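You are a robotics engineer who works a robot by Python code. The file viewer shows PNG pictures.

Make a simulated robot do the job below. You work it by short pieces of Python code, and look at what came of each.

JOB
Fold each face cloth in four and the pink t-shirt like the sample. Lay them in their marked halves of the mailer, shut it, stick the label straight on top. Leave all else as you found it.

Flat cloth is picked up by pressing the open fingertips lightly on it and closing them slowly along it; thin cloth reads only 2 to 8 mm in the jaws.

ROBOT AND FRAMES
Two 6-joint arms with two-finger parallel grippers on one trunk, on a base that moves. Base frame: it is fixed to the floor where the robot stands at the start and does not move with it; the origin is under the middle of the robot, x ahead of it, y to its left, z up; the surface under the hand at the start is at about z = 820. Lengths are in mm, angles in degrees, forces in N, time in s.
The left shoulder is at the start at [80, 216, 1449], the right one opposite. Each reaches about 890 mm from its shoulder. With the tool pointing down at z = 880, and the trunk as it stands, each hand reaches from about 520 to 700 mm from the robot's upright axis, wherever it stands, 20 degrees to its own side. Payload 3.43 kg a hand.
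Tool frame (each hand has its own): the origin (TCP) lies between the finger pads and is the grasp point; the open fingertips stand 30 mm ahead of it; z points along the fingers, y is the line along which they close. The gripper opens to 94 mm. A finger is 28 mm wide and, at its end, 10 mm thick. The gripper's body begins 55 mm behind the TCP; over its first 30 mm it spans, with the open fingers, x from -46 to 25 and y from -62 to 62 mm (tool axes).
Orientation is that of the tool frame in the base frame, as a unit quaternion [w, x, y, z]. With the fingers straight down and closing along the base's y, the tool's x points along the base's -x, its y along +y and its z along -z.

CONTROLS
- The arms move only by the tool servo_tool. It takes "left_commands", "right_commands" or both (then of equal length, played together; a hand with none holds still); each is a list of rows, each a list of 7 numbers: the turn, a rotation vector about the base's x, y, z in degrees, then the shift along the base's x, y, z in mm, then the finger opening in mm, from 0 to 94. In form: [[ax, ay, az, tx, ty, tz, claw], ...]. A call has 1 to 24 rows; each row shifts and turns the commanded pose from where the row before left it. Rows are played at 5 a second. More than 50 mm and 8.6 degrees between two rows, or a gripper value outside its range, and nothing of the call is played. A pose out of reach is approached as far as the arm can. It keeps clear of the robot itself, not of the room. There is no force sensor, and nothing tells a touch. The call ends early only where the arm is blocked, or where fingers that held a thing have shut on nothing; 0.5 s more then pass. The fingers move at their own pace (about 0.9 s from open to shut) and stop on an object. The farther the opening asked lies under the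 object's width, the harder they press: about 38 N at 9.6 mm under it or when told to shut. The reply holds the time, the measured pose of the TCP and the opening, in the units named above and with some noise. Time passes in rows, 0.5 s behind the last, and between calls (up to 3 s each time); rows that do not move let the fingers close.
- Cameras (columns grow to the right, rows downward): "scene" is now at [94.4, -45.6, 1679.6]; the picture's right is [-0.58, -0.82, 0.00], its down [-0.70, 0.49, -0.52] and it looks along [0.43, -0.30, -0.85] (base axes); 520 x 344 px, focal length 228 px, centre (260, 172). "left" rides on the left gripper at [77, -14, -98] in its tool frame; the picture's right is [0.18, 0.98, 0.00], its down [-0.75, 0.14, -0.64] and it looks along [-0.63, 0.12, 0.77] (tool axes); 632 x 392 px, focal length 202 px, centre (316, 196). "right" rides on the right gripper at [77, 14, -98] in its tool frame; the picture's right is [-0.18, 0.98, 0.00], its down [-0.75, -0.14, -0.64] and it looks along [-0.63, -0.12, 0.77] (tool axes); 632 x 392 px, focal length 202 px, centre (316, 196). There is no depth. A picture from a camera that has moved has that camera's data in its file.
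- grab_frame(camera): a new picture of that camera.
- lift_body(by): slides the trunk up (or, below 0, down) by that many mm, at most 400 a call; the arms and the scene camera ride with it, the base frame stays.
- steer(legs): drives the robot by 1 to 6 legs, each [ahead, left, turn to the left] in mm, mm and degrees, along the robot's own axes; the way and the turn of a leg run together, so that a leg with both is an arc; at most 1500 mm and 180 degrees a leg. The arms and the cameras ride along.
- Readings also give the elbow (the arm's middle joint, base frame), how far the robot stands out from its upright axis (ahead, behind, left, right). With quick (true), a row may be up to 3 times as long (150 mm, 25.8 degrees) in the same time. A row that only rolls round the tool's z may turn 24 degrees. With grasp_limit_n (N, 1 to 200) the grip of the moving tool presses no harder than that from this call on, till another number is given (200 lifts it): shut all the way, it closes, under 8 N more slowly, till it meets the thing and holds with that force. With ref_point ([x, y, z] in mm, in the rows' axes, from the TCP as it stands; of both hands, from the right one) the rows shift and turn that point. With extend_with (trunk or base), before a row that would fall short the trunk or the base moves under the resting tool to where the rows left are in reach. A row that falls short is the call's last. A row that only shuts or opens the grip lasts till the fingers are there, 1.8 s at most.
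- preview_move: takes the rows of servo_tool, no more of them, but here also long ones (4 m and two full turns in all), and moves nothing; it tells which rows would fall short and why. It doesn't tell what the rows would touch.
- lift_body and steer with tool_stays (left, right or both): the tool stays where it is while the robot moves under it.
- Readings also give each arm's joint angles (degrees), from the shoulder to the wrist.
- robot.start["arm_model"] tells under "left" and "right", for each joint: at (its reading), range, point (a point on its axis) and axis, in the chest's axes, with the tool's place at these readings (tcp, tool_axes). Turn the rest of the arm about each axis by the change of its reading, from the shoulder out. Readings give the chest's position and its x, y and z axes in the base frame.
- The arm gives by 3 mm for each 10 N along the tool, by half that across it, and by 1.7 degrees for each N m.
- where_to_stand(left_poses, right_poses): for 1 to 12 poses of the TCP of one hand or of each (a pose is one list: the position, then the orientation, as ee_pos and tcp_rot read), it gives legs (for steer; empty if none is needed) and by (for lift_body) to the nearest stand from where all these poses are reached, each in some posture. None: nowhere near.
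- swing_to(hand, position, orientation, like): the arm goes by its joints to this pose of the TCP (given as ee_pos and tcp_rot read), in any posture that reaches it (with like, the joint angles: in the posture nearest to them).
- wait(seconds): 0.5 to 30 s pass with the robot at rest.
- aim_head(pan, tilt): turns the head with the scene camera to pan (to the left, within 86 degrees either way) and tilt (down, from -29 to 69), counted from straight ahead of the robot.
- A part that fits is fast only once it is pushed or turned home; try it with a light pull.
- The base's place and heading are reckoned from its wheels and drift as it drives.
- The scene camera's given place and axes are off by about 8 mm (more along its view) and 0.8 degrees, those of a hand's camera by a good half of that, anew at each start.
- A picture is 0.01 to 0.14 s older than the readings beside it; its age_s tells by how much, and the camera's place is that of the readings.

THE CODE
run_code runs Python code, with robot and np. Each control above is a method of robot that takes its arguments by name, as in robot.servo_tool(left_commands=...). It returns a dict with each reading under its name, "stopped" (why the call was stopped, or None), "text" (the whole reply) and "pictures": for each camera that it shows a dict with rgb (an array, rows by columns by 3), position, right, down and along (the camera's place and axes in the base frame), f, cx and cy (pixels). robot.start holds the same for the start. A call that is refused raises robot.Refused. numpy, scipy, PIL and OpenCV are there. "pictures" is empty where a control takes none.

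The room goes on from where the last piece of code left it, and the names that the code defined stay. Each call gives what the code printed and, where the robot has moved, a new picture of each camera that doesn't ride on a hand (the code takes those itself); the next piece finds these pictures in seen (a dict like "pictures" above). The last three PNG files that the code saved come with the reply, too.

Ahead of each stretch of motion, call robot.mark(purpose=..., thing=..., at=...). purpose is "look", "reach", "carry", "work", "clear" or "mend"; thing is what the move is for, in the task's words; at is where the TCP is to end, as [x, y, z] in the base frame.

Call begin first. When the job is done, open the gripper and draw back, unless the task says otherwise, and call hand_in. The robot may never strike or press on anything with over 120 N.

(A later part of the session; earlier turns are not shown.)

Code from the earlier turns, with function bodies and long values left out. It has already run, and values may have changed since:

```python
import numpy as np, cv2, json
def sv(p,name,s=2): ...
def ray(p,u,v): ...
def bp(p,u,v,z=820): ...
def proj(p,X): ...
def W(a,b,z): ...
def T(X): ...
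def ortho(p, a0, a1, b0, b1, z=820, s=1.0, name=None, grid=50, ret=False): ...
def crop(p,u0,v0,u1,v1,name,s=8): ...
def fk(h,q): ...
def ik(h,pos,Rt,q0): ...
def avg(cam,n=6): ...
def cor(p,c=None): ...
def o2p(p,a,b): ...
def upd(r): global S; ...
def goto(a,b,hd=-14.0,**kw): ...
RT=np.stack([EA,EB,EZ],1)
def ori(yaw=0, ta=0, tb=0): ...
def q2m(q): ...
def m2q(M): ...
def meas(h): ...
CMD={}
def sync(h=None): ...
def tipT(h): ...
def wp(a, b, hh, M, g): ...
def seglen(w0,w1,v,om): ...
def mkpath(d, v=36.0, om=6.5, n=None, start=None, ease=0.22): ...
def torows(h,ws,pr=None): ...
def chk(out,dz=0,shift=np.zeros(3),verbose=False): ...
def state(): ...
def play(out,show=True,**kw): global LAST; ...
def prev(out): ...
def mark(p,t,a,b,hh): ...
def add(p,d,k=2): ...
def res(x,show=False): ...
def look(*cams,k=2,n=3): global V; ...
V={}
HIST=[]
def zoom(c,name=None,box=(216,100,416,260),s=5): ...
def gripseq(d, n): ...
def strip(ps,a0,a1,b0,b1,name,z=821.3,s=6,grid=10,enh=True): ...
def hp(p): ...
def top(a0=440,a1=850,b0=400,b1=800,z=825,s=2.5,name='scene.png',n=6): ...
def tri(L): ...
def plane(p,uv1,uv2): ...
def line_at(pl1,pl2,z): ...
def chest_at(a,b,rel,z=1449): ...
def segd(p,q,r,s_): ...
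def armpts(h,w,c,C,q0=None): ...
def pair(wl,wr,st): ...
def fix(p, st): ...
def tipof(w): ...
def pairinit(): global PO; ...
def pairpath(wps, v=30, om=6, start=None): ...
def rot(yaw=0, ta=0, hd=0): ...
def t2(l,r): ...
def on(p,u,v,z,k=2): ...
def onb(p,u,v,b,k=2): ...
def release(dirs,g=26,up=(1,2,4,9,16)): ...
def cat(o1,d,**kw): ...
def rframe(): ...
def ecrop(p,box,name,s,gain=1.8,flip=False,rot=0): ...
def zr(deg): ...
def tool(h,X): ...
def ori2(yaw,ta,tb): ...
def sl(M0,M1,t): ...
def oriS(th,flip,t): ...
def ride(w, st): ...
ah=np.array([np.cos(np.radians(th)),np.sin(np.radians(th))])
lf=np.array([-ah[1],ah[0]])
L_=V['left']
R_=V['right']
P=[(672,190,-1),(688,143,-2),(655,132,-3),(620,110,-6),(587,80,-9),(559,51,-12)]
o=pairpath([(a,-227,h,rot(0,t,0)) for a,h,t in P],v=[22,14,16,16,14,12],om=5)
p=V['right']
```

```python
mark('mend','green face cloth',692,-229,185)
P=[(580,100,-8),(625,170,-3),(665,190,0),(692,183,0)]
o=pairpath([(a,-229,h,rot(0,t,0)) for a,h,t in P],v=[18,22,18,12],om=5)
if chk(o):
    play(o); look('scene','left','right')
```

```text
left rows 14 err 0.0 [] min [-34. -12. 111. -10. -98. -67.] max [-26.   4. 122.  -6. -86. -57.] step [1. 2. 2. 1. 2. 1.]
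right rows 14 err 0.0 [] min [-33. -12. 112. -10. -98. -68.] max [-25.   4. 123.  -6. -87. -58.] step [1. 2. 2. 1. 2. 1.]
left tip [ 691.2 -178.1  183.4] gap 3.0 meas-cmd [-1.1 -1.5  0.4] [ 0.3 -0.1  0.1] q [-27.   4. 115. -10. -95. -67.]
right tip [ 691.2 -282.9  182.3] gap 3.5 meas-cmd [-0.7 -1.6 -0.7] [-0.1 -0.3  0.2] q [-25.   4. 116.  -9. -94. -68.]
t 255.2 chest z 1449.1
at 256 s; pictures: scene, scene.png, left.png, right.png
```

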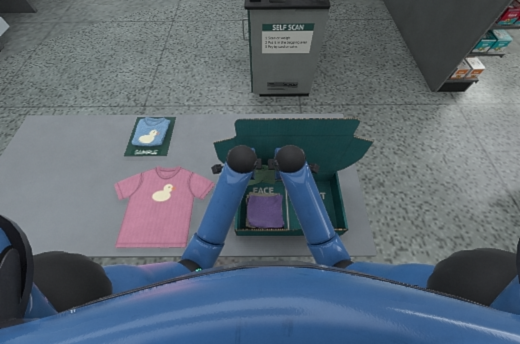

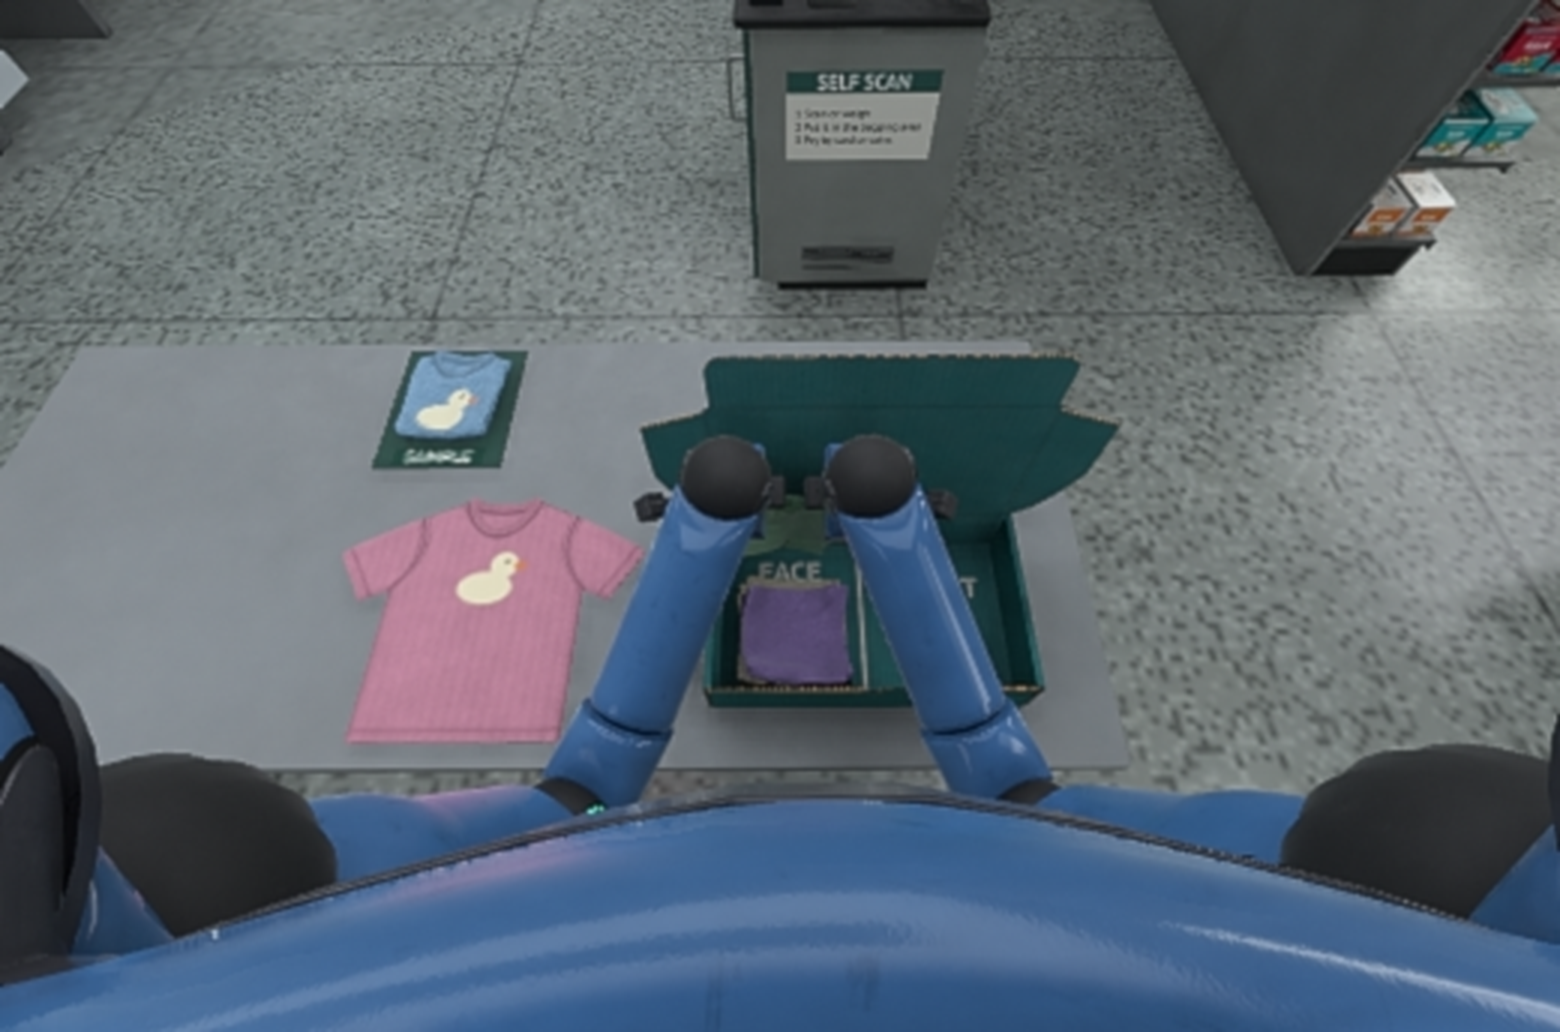

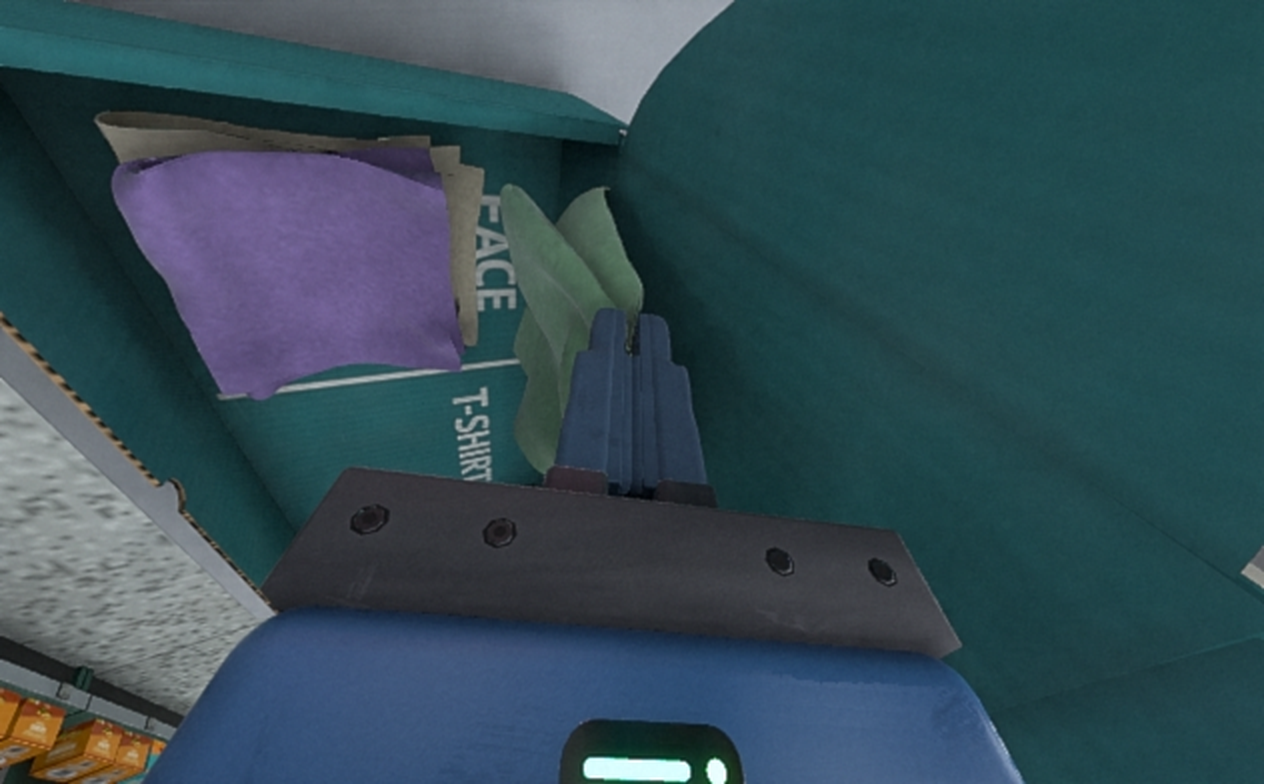

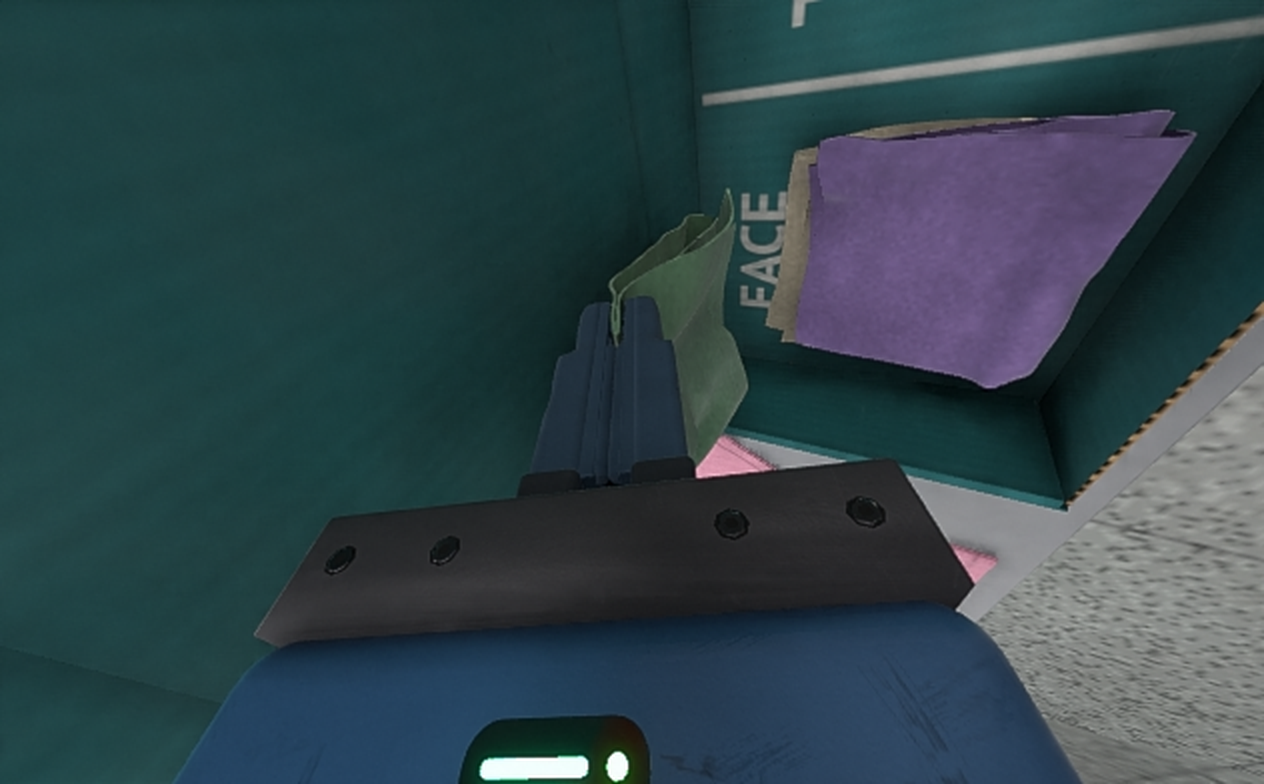

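```python
L_=V['left'];R_=V['right']
print('near-left corner',t2((506,186),(747,385)))
print('near-right',t2((517,430),(728,190)), t2((515,350),(724,325)))
print('purple back right',t2((461,370),(821,141)),'back left',t2((441,187),(797,343)))
print('cream',t2((484,169),(765,326)))
zoom('right',box=(290,80,400,240),s=6); zoom('left',box=(230,80,340,245),s=6)
```

```text
near-left corner (array([ 675.1, -160.7,  888.4]), [[0.3, 0.0], [0.2, 0.0]])
near-right (array([ 674.3, -304. ,  922.7]), [[1.4, 0.0], [2.2, -0.2]]) (array([ 674.8, -236.1,  924.9]), [[3.9, 0.3], [4.0, -0.0]])
purple back right (array([ 648.3, -303.1,  852.6]), [[0.2, -0.0], [0.3, -0.0]]) back left (array([ 648.7, -174.6,  850.8]), [[0.5, 0.1], [0.4, 0.0]])
cream (array([ 676.2, -170.1,  827.1]), [[0.6, 0.1], [0.5, 0.0]])
at 256 s; pictures: right.png, left.png
```

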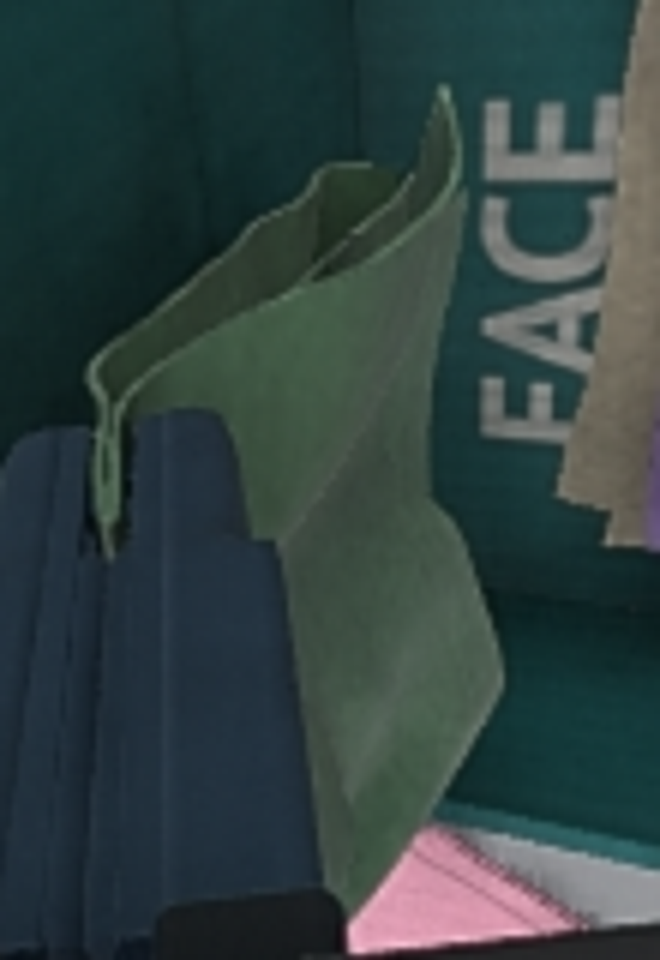

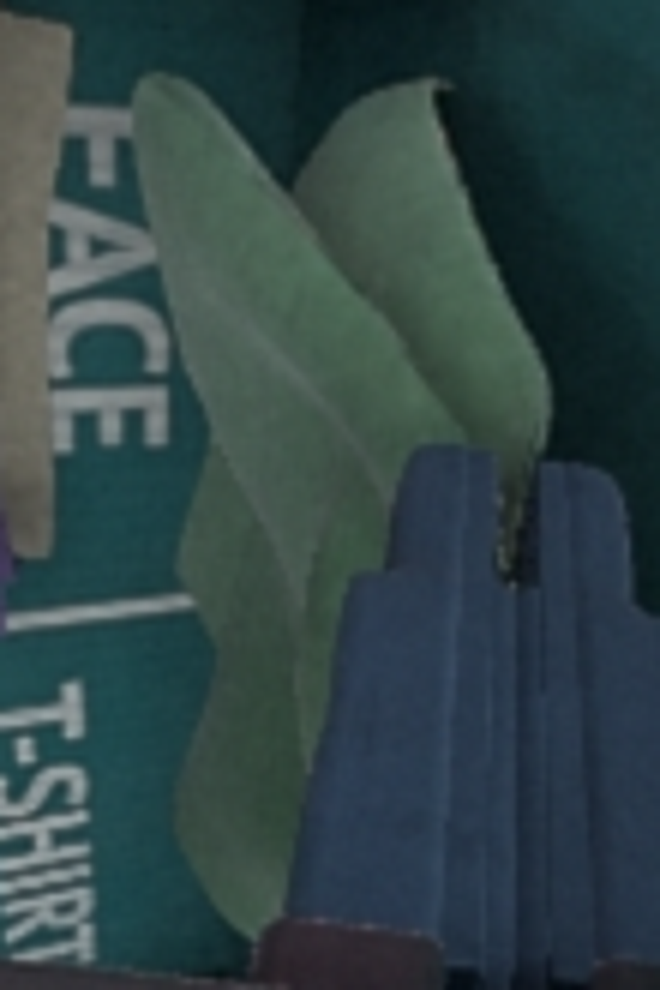

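```python
mark('carry','green face cloth',552,-230,53)
P=[(691,119,-1),(655,117,-2),(620,116,-4),(590,106,-7),(568,84,-10),(553,53,-12)]
o=pairpath([(a,-229,h,rot(0,t,0)) for a,h,t in P],v=[16,14,14,14,14,12],om=5)
if chk(o):
    play(o); look('left','right'); zoom('scene',box=(220,170,320,240),s=12)
```

```text
left rows 20 err 0.0 [] min [-35. -12. 106.  -9. -93. -67.] max [-26.   4. 117.  -6. -84. -56.] step [1. 2. 2. 1. 3. 1.]
right rows 20 err 0.0 [] min [-33. -13. 107.  -9. -93. -68.] max [-25.   3. 117.  -6. -85. -57.] step [1. 2. 2. 1. 3. 1.]
left tip [ 552.2 -177.7   53.3] gap 3.0 meas-cmd [-1.1 -1.1  0.3] [ 0.3 -0.2 -0.2] q [-35. -12. 111.  -7. -86. -56.]
right tip [ 551.6 -282.8   52.5] gap 3.5 meas-cmd [-1.2 -1.4 -0.5] [-0.1 -0.1 -0.1] q [-33. -13. 112.  -6. -86. -57.]
t 260.5 chest z 1449.1
at 262 s; pictures: scene, left.png, right.png, scene.png
```

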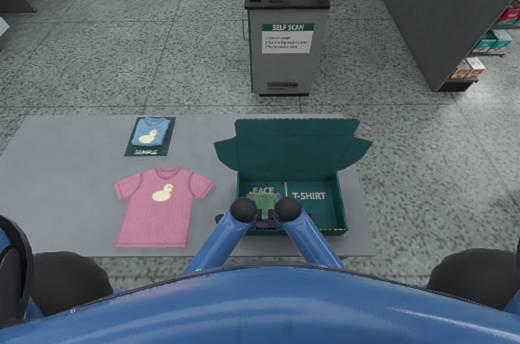

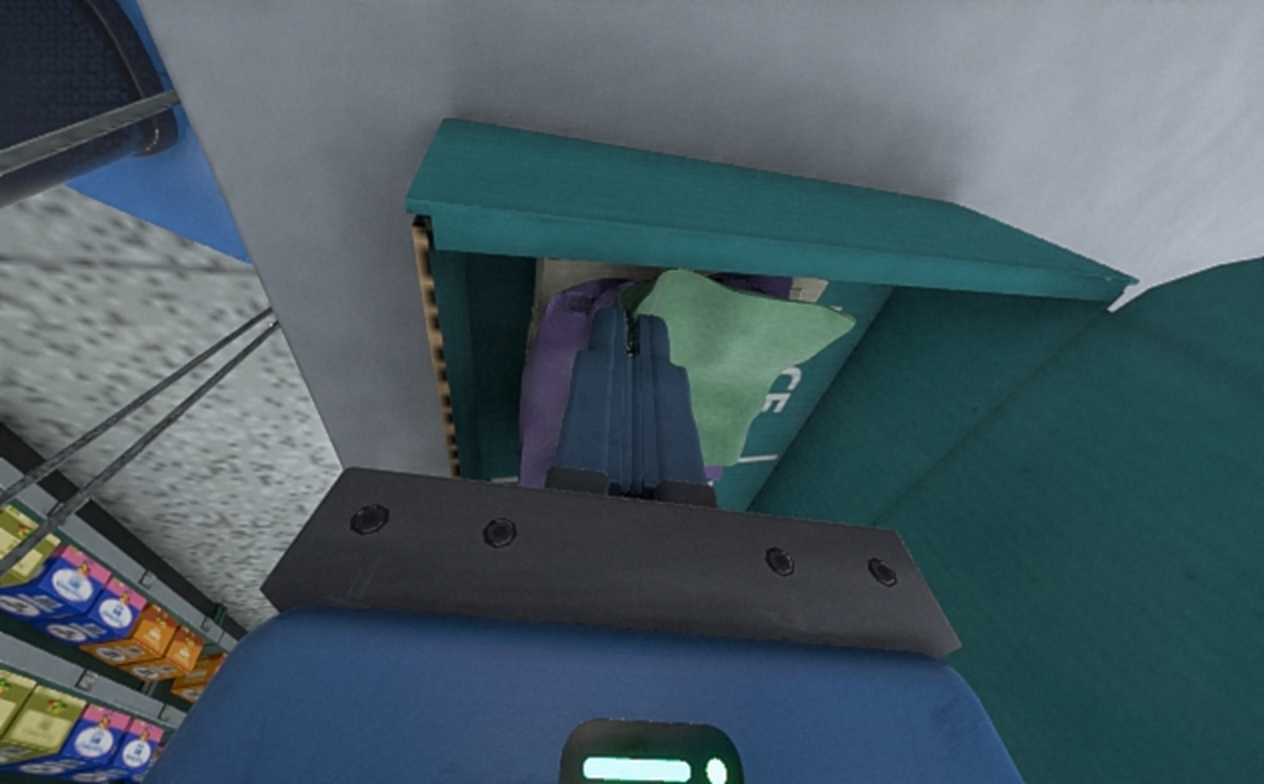

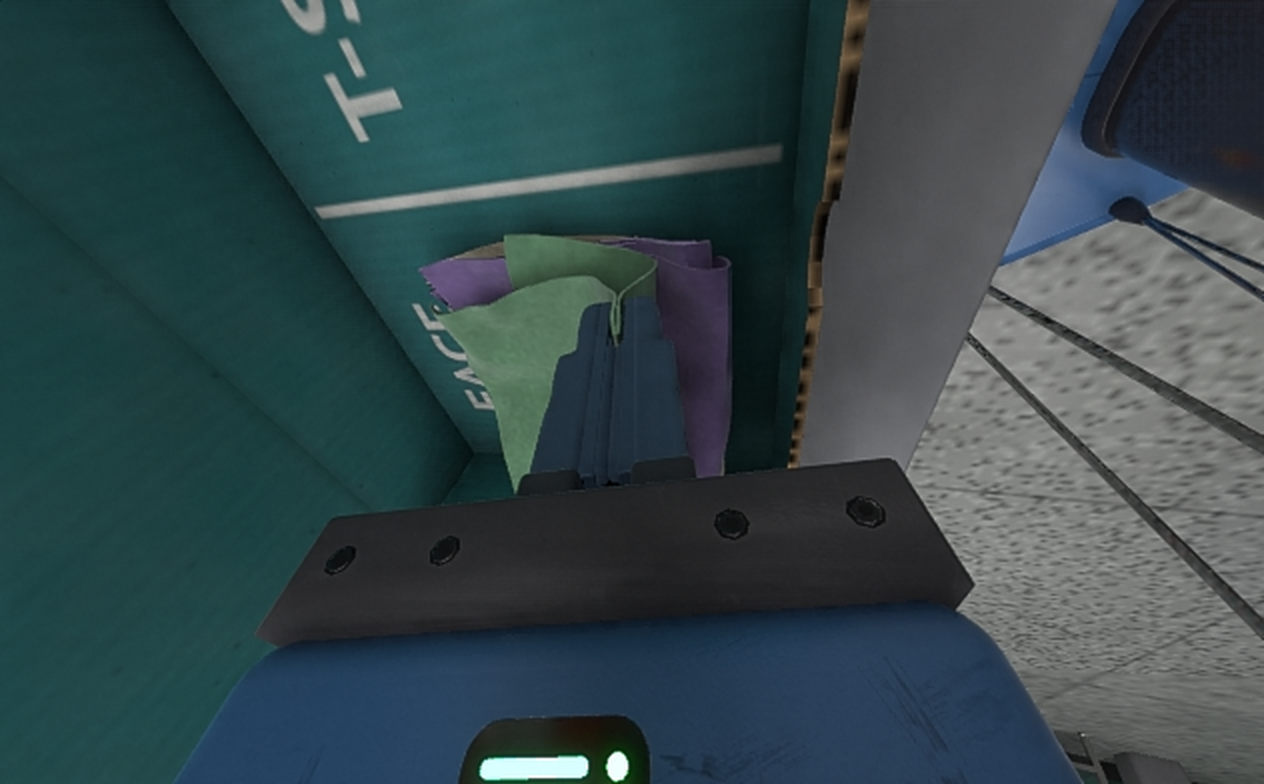

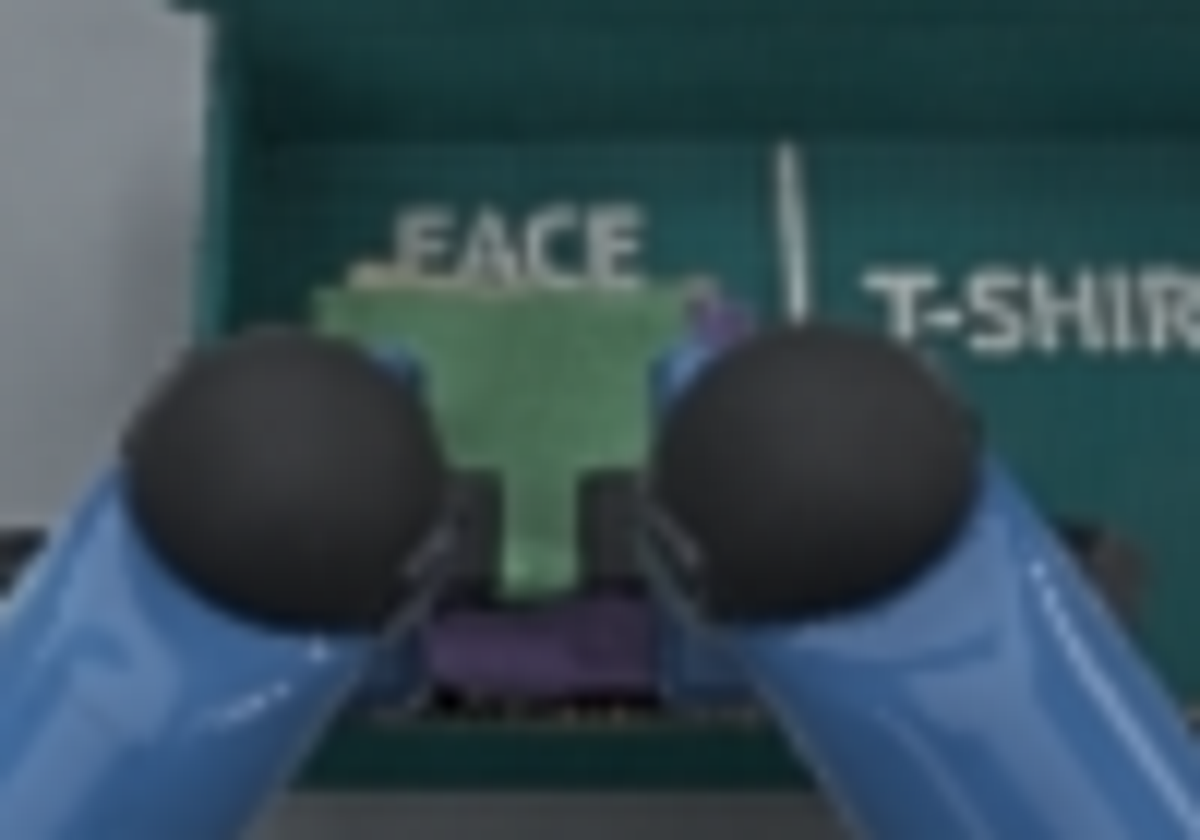

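```python
for i in range(len(HIST)-24,len(HIST)): print(i,HIST[i]['cam'],T(HIST[i]['position']).round())
zoom('right',box=(190,95,390,215),s=7)
zoom('left',box=(240,110,440,250),s=6)
```

```text
128 right [ 746.  602. 1032.]
129 scene [ 302.  506. 1678.]
130 left [484. 633. 948.]
131 right [744. 573. 949.]
132 scene [ 303.  501. 1678.]
133 left [ 501.  723. 1171.]
134 right [ 601.  475. 1172.]
135 scene [ 293. -223. 1678.]
136 left [ 559.  -95. 1172.]
137 right [ 559. -362. 1172.]
138 scene [ 292. -225. 1678.]
139 left [513. -95. 989.]
140 right [ 513. -362.  990.]
141 right [ 513. -362.  990.]
142 left [513. -95. 989.]
143 scene [ 292. -225. 1678.]
144 scene [ 293. -225. 1678.]
145 left [ 622.  -97. 1109.]
146 right [ 622. -364. 1109.]
147 right [ 622. -364. 1109.]
148 left [ 622.  -97. 1109.]
149 left [507. -97. 991.]
150 right [ 507. -364.  992.]
151 scene [ 293. -225. 1678.]
at 265 s; pictures: right.png, left.png
```

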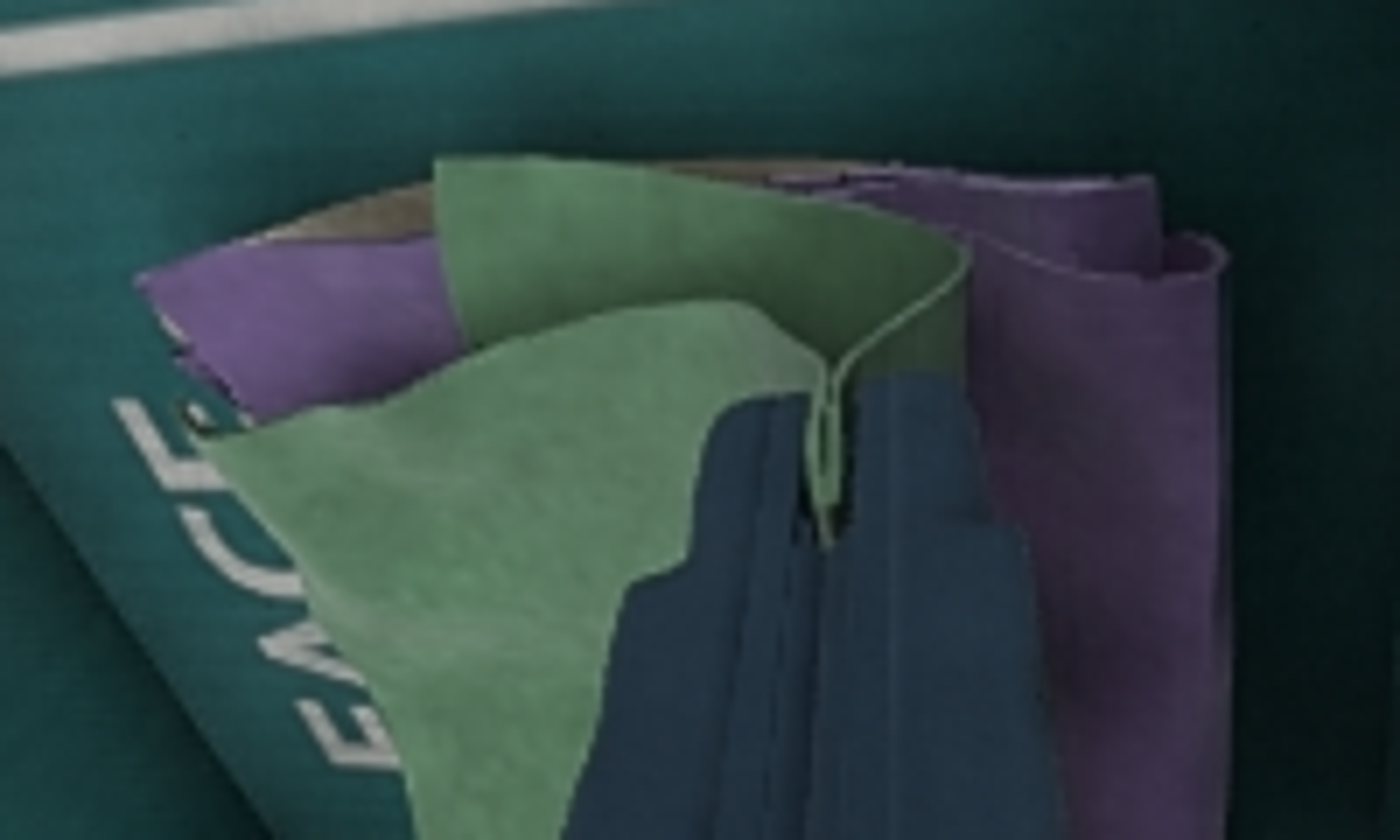

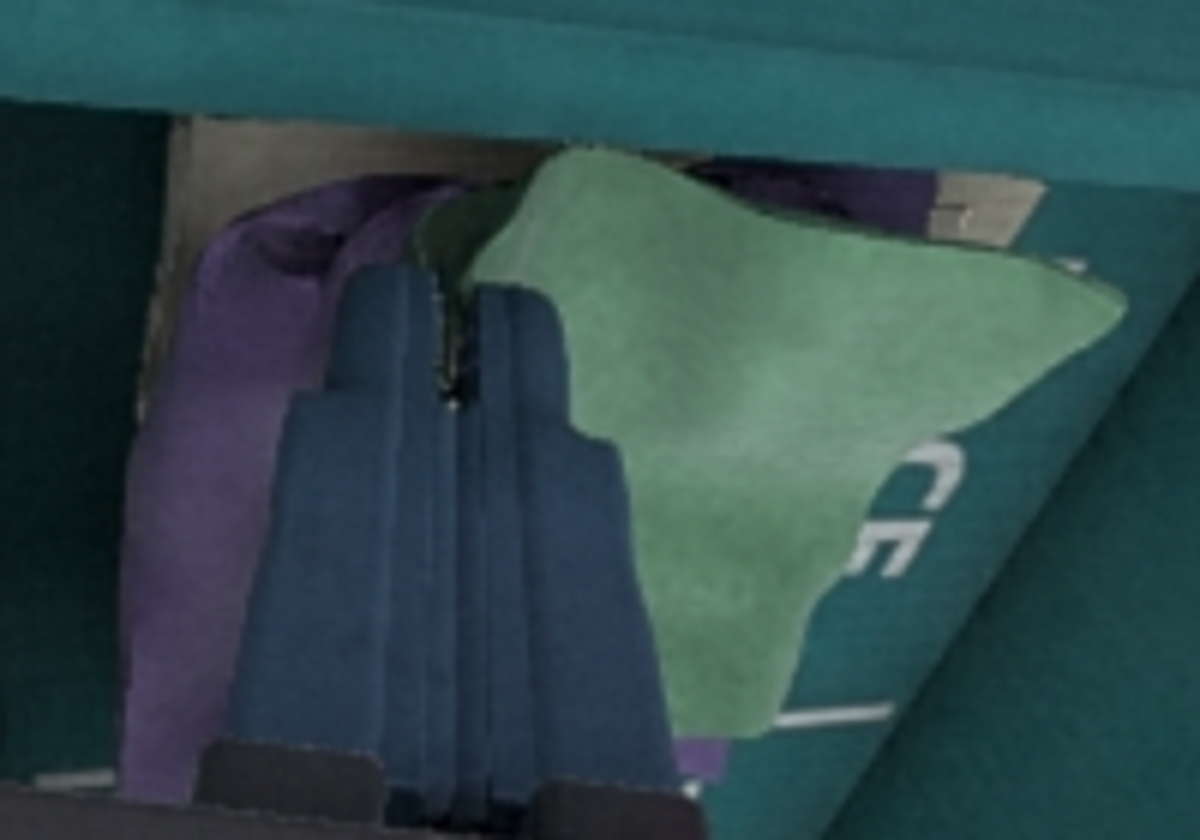

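```python
p=HIST[131]; F=np.array([669.4,605.7])
for n,u,v,z in [('topR',914,224,823),('lowR',965,283,822),('lowL',341,342,822),('topL',346,372,826)]:
    x=on(p,u,v,z); d=x[:2]-F; print(n,x,'u',(d@lf).round(),'v',(d@ah).round())
p=HIST[130]; F=np.array([567.4,628.3])
for n,u,v,z in [('crR',305,245,828),('crL',927,348,824)]:
    x=on(p,u,v,z); d=x[:2]-F; print(n,x,'u',(d@lf).round(),'v',(d@ah).round())
p=HIST[150]
for z in (852,858,864,870): print(z,'low corner',on(p,505,236,z),'bulge',on(p,657,262,z),'top corner',on(p,437,315,z))
print(tri([(HIST[149],737/2,464/2),(HIST[150],437/2,315/2)]))
```

```text
topR [669.7 512.2 823. ] u -91.0 v 22.0
lowR [641.4 495.7 822. ] u -113.0 v -2.0
lowL [706.  706.5 822. ] u 106.0 v 13.0
topL [696.2 712.2 826. ] u 110.0 v 2.0
crR [524.6 536.4 828. ] u -99.0 v -21.0
crL [571.6 739.  824. ] u 109.0 v -21.0
852 low corner [ 599.6 -313.   852. ] bulge [ 542.  -298.5  852. ] top corner [ 652.3 -279.4  852. ]
858 low corner [ 595.5 -315.2  858. ] bulge [ 540.4 -301.3  858. ] top corner [ 645.8 -283.   858. ]
864 low corner [ 591.3 -317.3  864. ] bulge [ 538.8 -304.1  864. ] top corner [ 639.4 -286.7  864. ]
870 low corner [ 587.2 -319.5  870. ] bulge [ 537.2 -306.9  870. ] top corner [ 632.9 -290.3  870. ]
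(array([ 648.5, -281.7,  856.3]), [[-0.4, -0.2], [-0.6, 0.2]])
at 265 s; pictures: none, as the robot has not moved
```

```python
mark('mend','green face cloth',555,-230,53)
P=[(578,100,-8),(622,160,-4),(668,170,-1),(692,150,0),(692,122,0),(669,109,-1),(645,102,-2),(620,96,-4),(595,86,-7),(573,71,-10),(555,53,-12)]
o=pairpath([(a,-229,h,rot(0,t,0)) for a,h,t in P],v=[20,24,20,12,10,12,12,13,13,13,11],om=5)
if chk(o):
    play(o); look('left','right'); zoom('scene',box=(220,170,320,240),s=12)
```

```text
left rows 31 err 0.0 [] min [-35. -12. 107. -10. -97. -66.] max [-26.   3. 121.  -6. -83. -56.] step [1. 2. 2. 1. 2. 1.]
right rows 31 err 0.0 [] min [-33. -13. 107.  -9. -97. -67.] max [-25.   2. 122.  -6. -83. -57.] step [1. 2. 2. 1. 2. 1.]
left tip [ 554.2 -178.7   53.2] gap 3.0 meas-cmd [-1.1 -2.1  0.2] [ 0.2 -0.2  0.1] q [-35. -12. 111.  -7. -86. -55.]
right tip [ 553.8 -283.    53. ] gap 3.5 meas-cmd [-1.  -1.7 -0. ] [-0.1 -0.1  0.2] q [-33. -13. 112.  -6. -86. -58.]
t 272.7 chest z 1449.1
at 273 s; pictures: scene, left.png, right.png, scene.png
```

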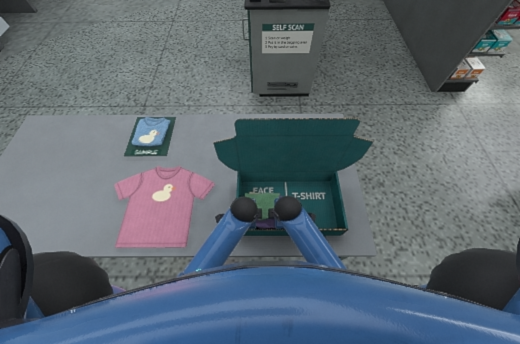

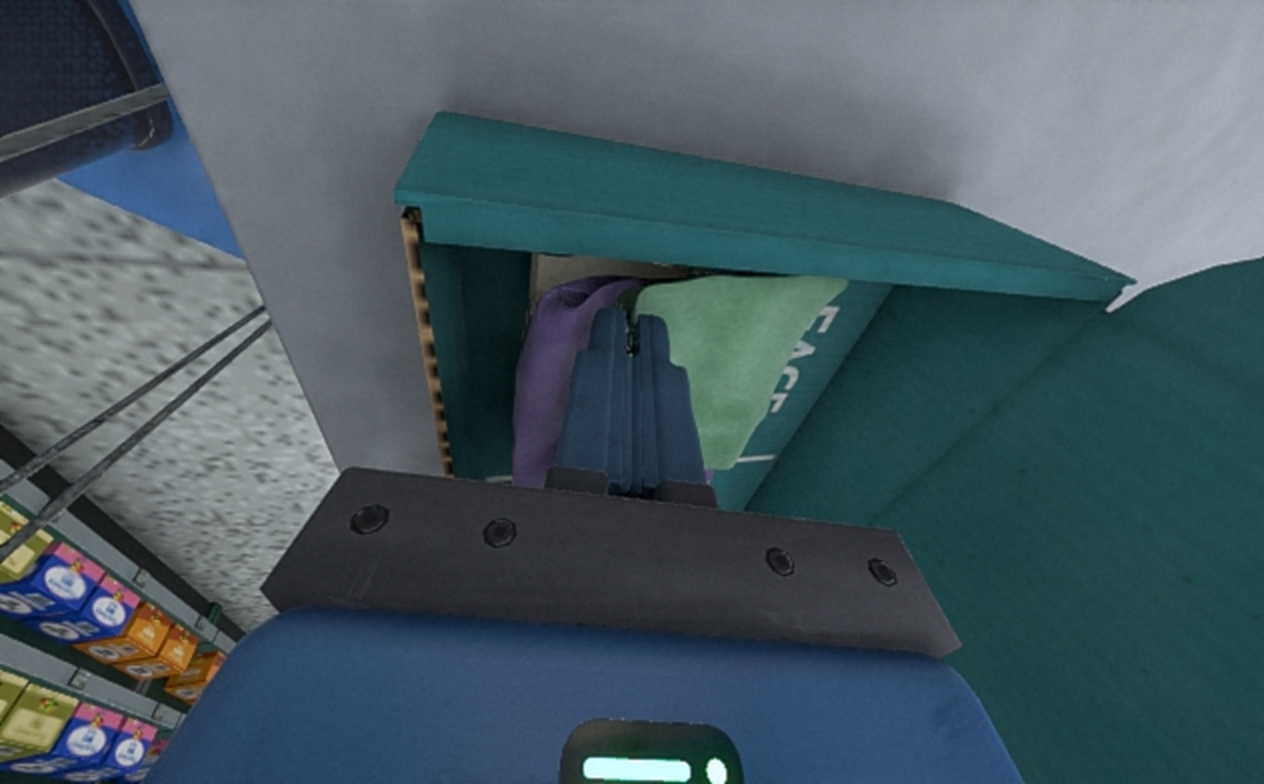

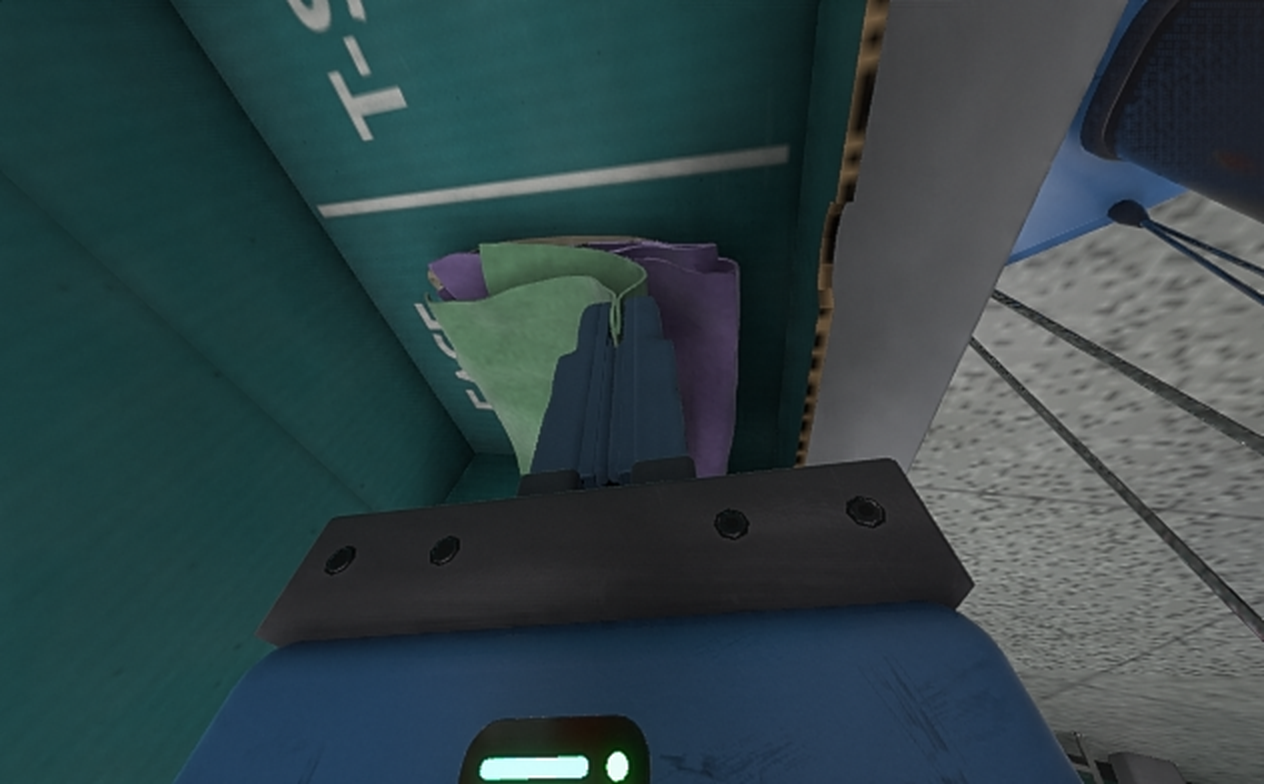

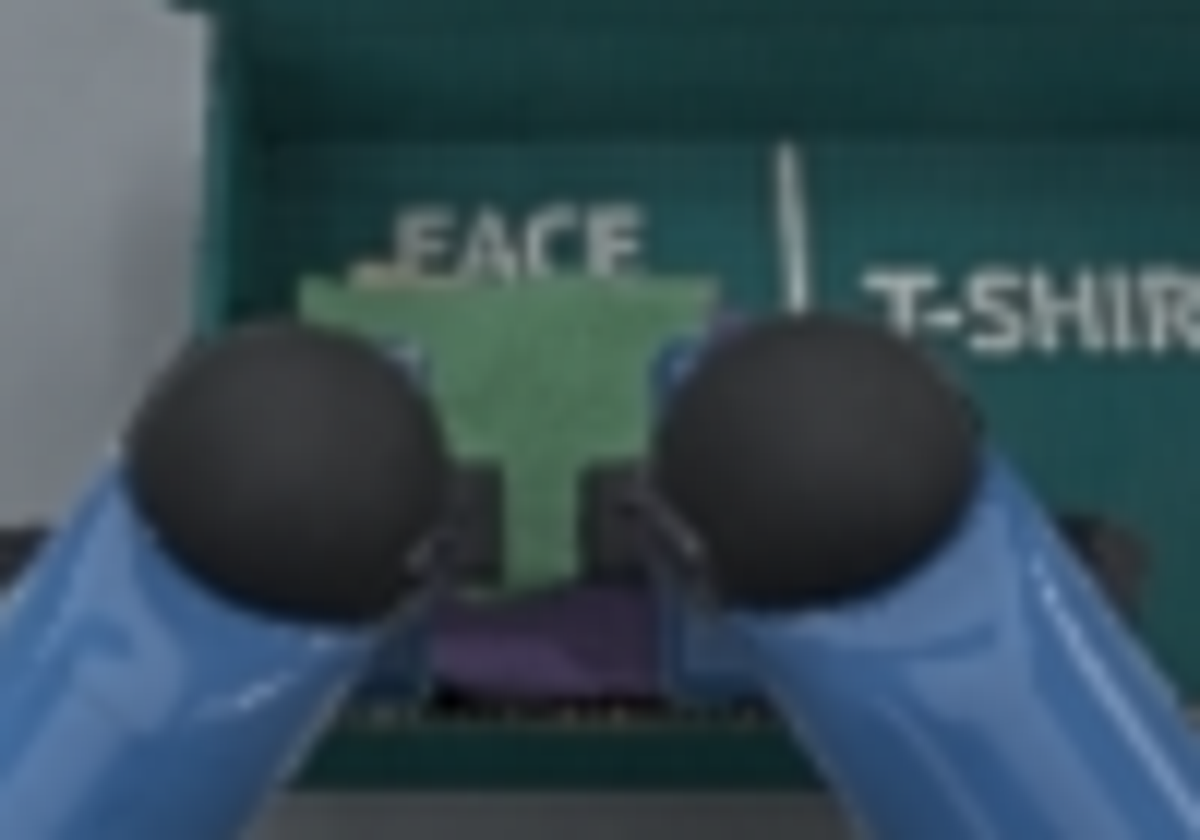

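```python
mark('clear','green face cloth',560,-229,150)
o=release(dict(left=(-1,0),right=(-1,0)))
o=cat(o,{h:[wp(*(T(tipof(CMD[h]))[:2]+[2,0]),150,RT@rot(0,3,0)@RT.T@CMD[h][1],34)] for h in CMD},v=25)
if chk(o):
    play(o); look('left','right'); zoom('scene',box=(220,170,320,240),s=12)
```

```text
left rows 10 err 0.0 [] min [ -36.  -13.  111.   -8. -101.  -57.] max [-35. -10. 127.  -6. -86. -56.] step [1. 1. 3. 0. 3. 1.]
right rows 10 err 0.0 [] min [ -34.  -13.  112.   -8. -101.  -59.] max [-33. -11. 127.  -6. -86. -57.] step [0. 1. 3. 0. 3. 0.]
left tip [ 556.  -178.5  149.9] gap 33.8 meas-cmd [-1.2 -1.8 -0.1] [ 0.  -0.1  0.1] q [ -36.  -10.  127.   -9. -101.  -57.]
right tip [ 555.6 -283.   150. ] gap 33.8 meas-cmd [-1.1 -1.7  0. ] [-0.1  0.2  0.3] q [ -34.  -11.  128.   -8. -101.  -59.]
t 275.5 chest z 1449.1
at 275 s; pictures: scene, left.png, right.png, scene.png
```

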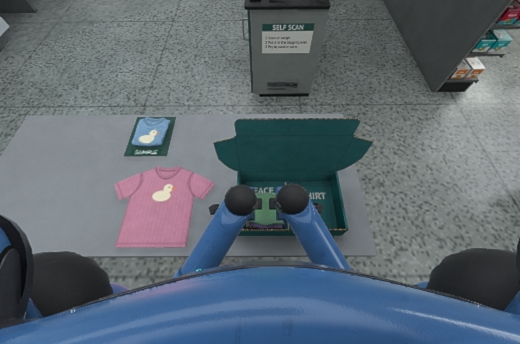

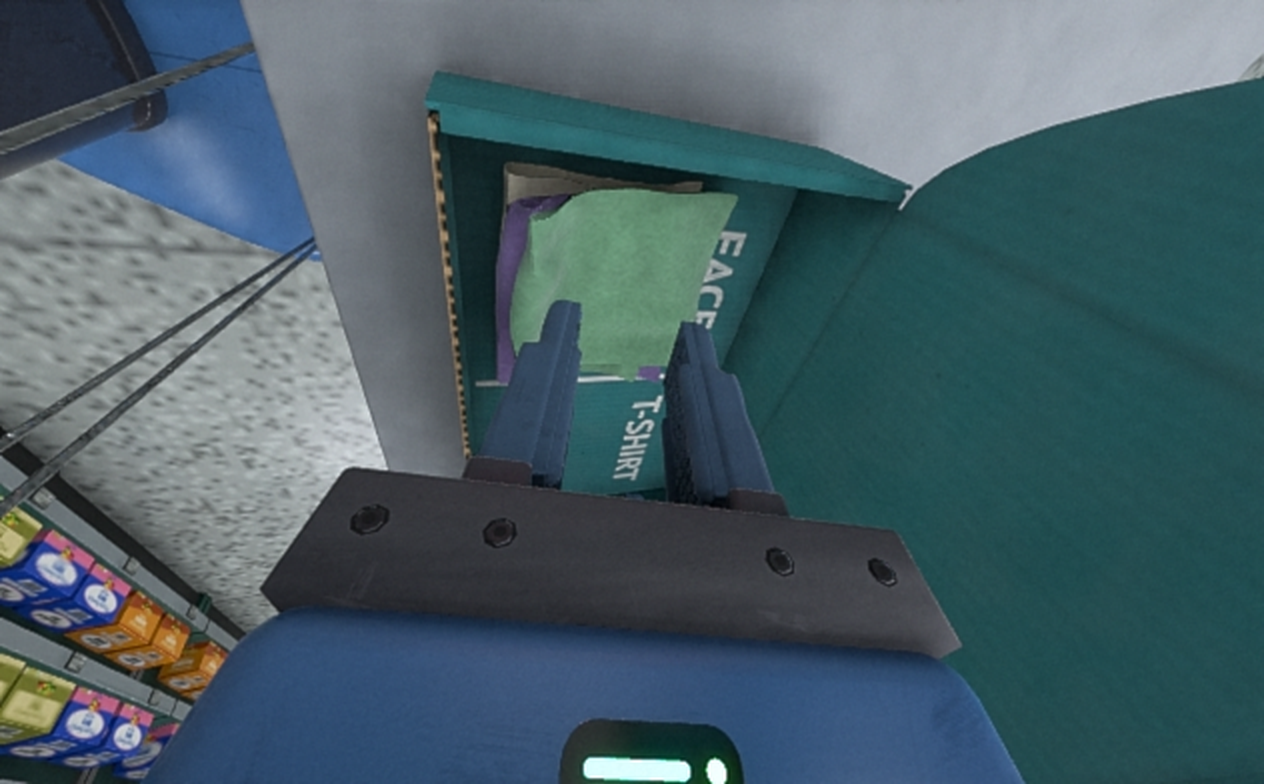

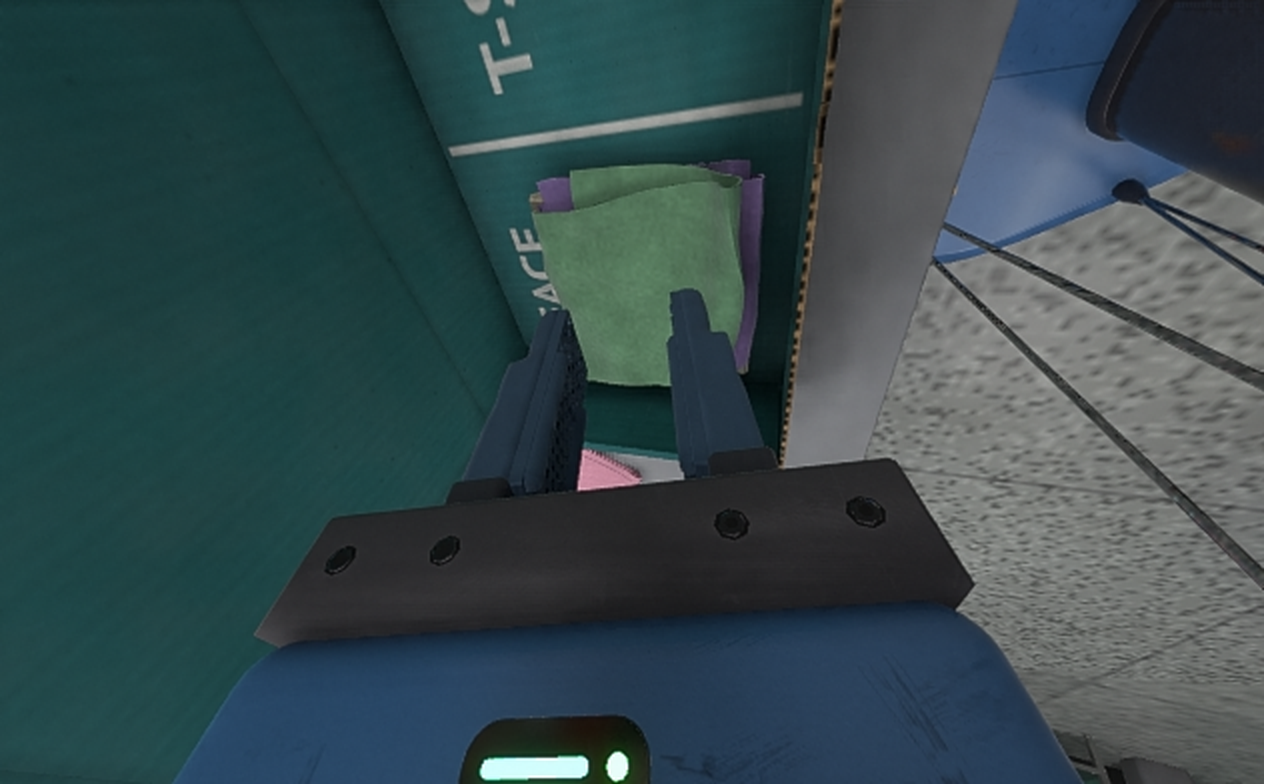

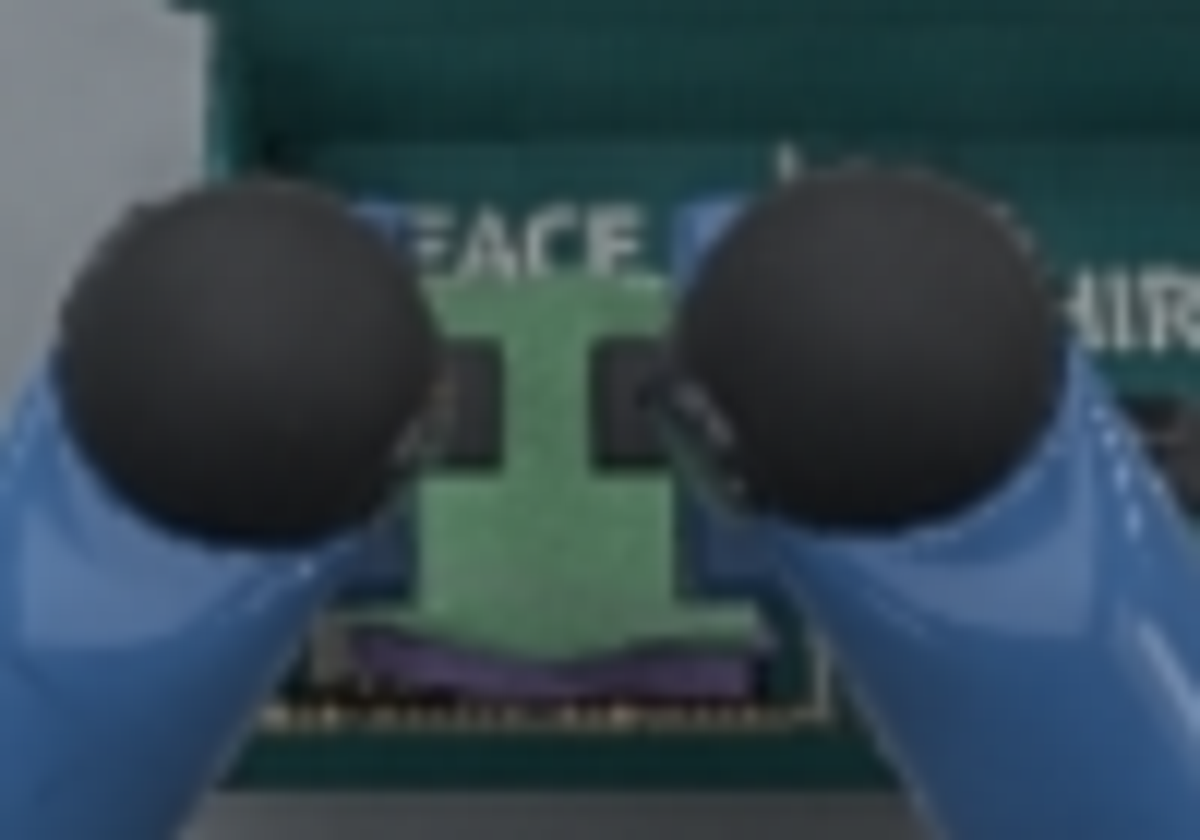

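```python
L_=V['left'];R_=V['right']
print('low corner',t2((636,379),(571,171)))
print('top back-left',t2((738,195),(587,380)))
print('top back right',on(R_,533,212,858))
print('front mid',t2((511,320),(745,290)))
print('front right',on(R_,740,180,878),on(R_,740,180,888))
zoom('right',box=(250,65,400,205),s=7); zoom('left',box=(235,70,385,205),s=7)
```

```text
low corner (array([ 625.4, -307.3,  844. ]), [[-0.5, -0.1], [-0.8, 0.2]])
top back-left (array([ 653.4, -152.3,  856.8]), [[-1.3, -0.4], [-0.9, 0.3]])
top back right [ 649.4 -291.   858. ]
front mid (array([ 523.4, -238.1,  862.4]), [[-0.1, -0.0], [-0.1, 0.0]])
front right [ 524.6 -302.9  878. ] [ 523.7 -305.8  888. ]
at 275 s; pictures: right.png, left.png
```

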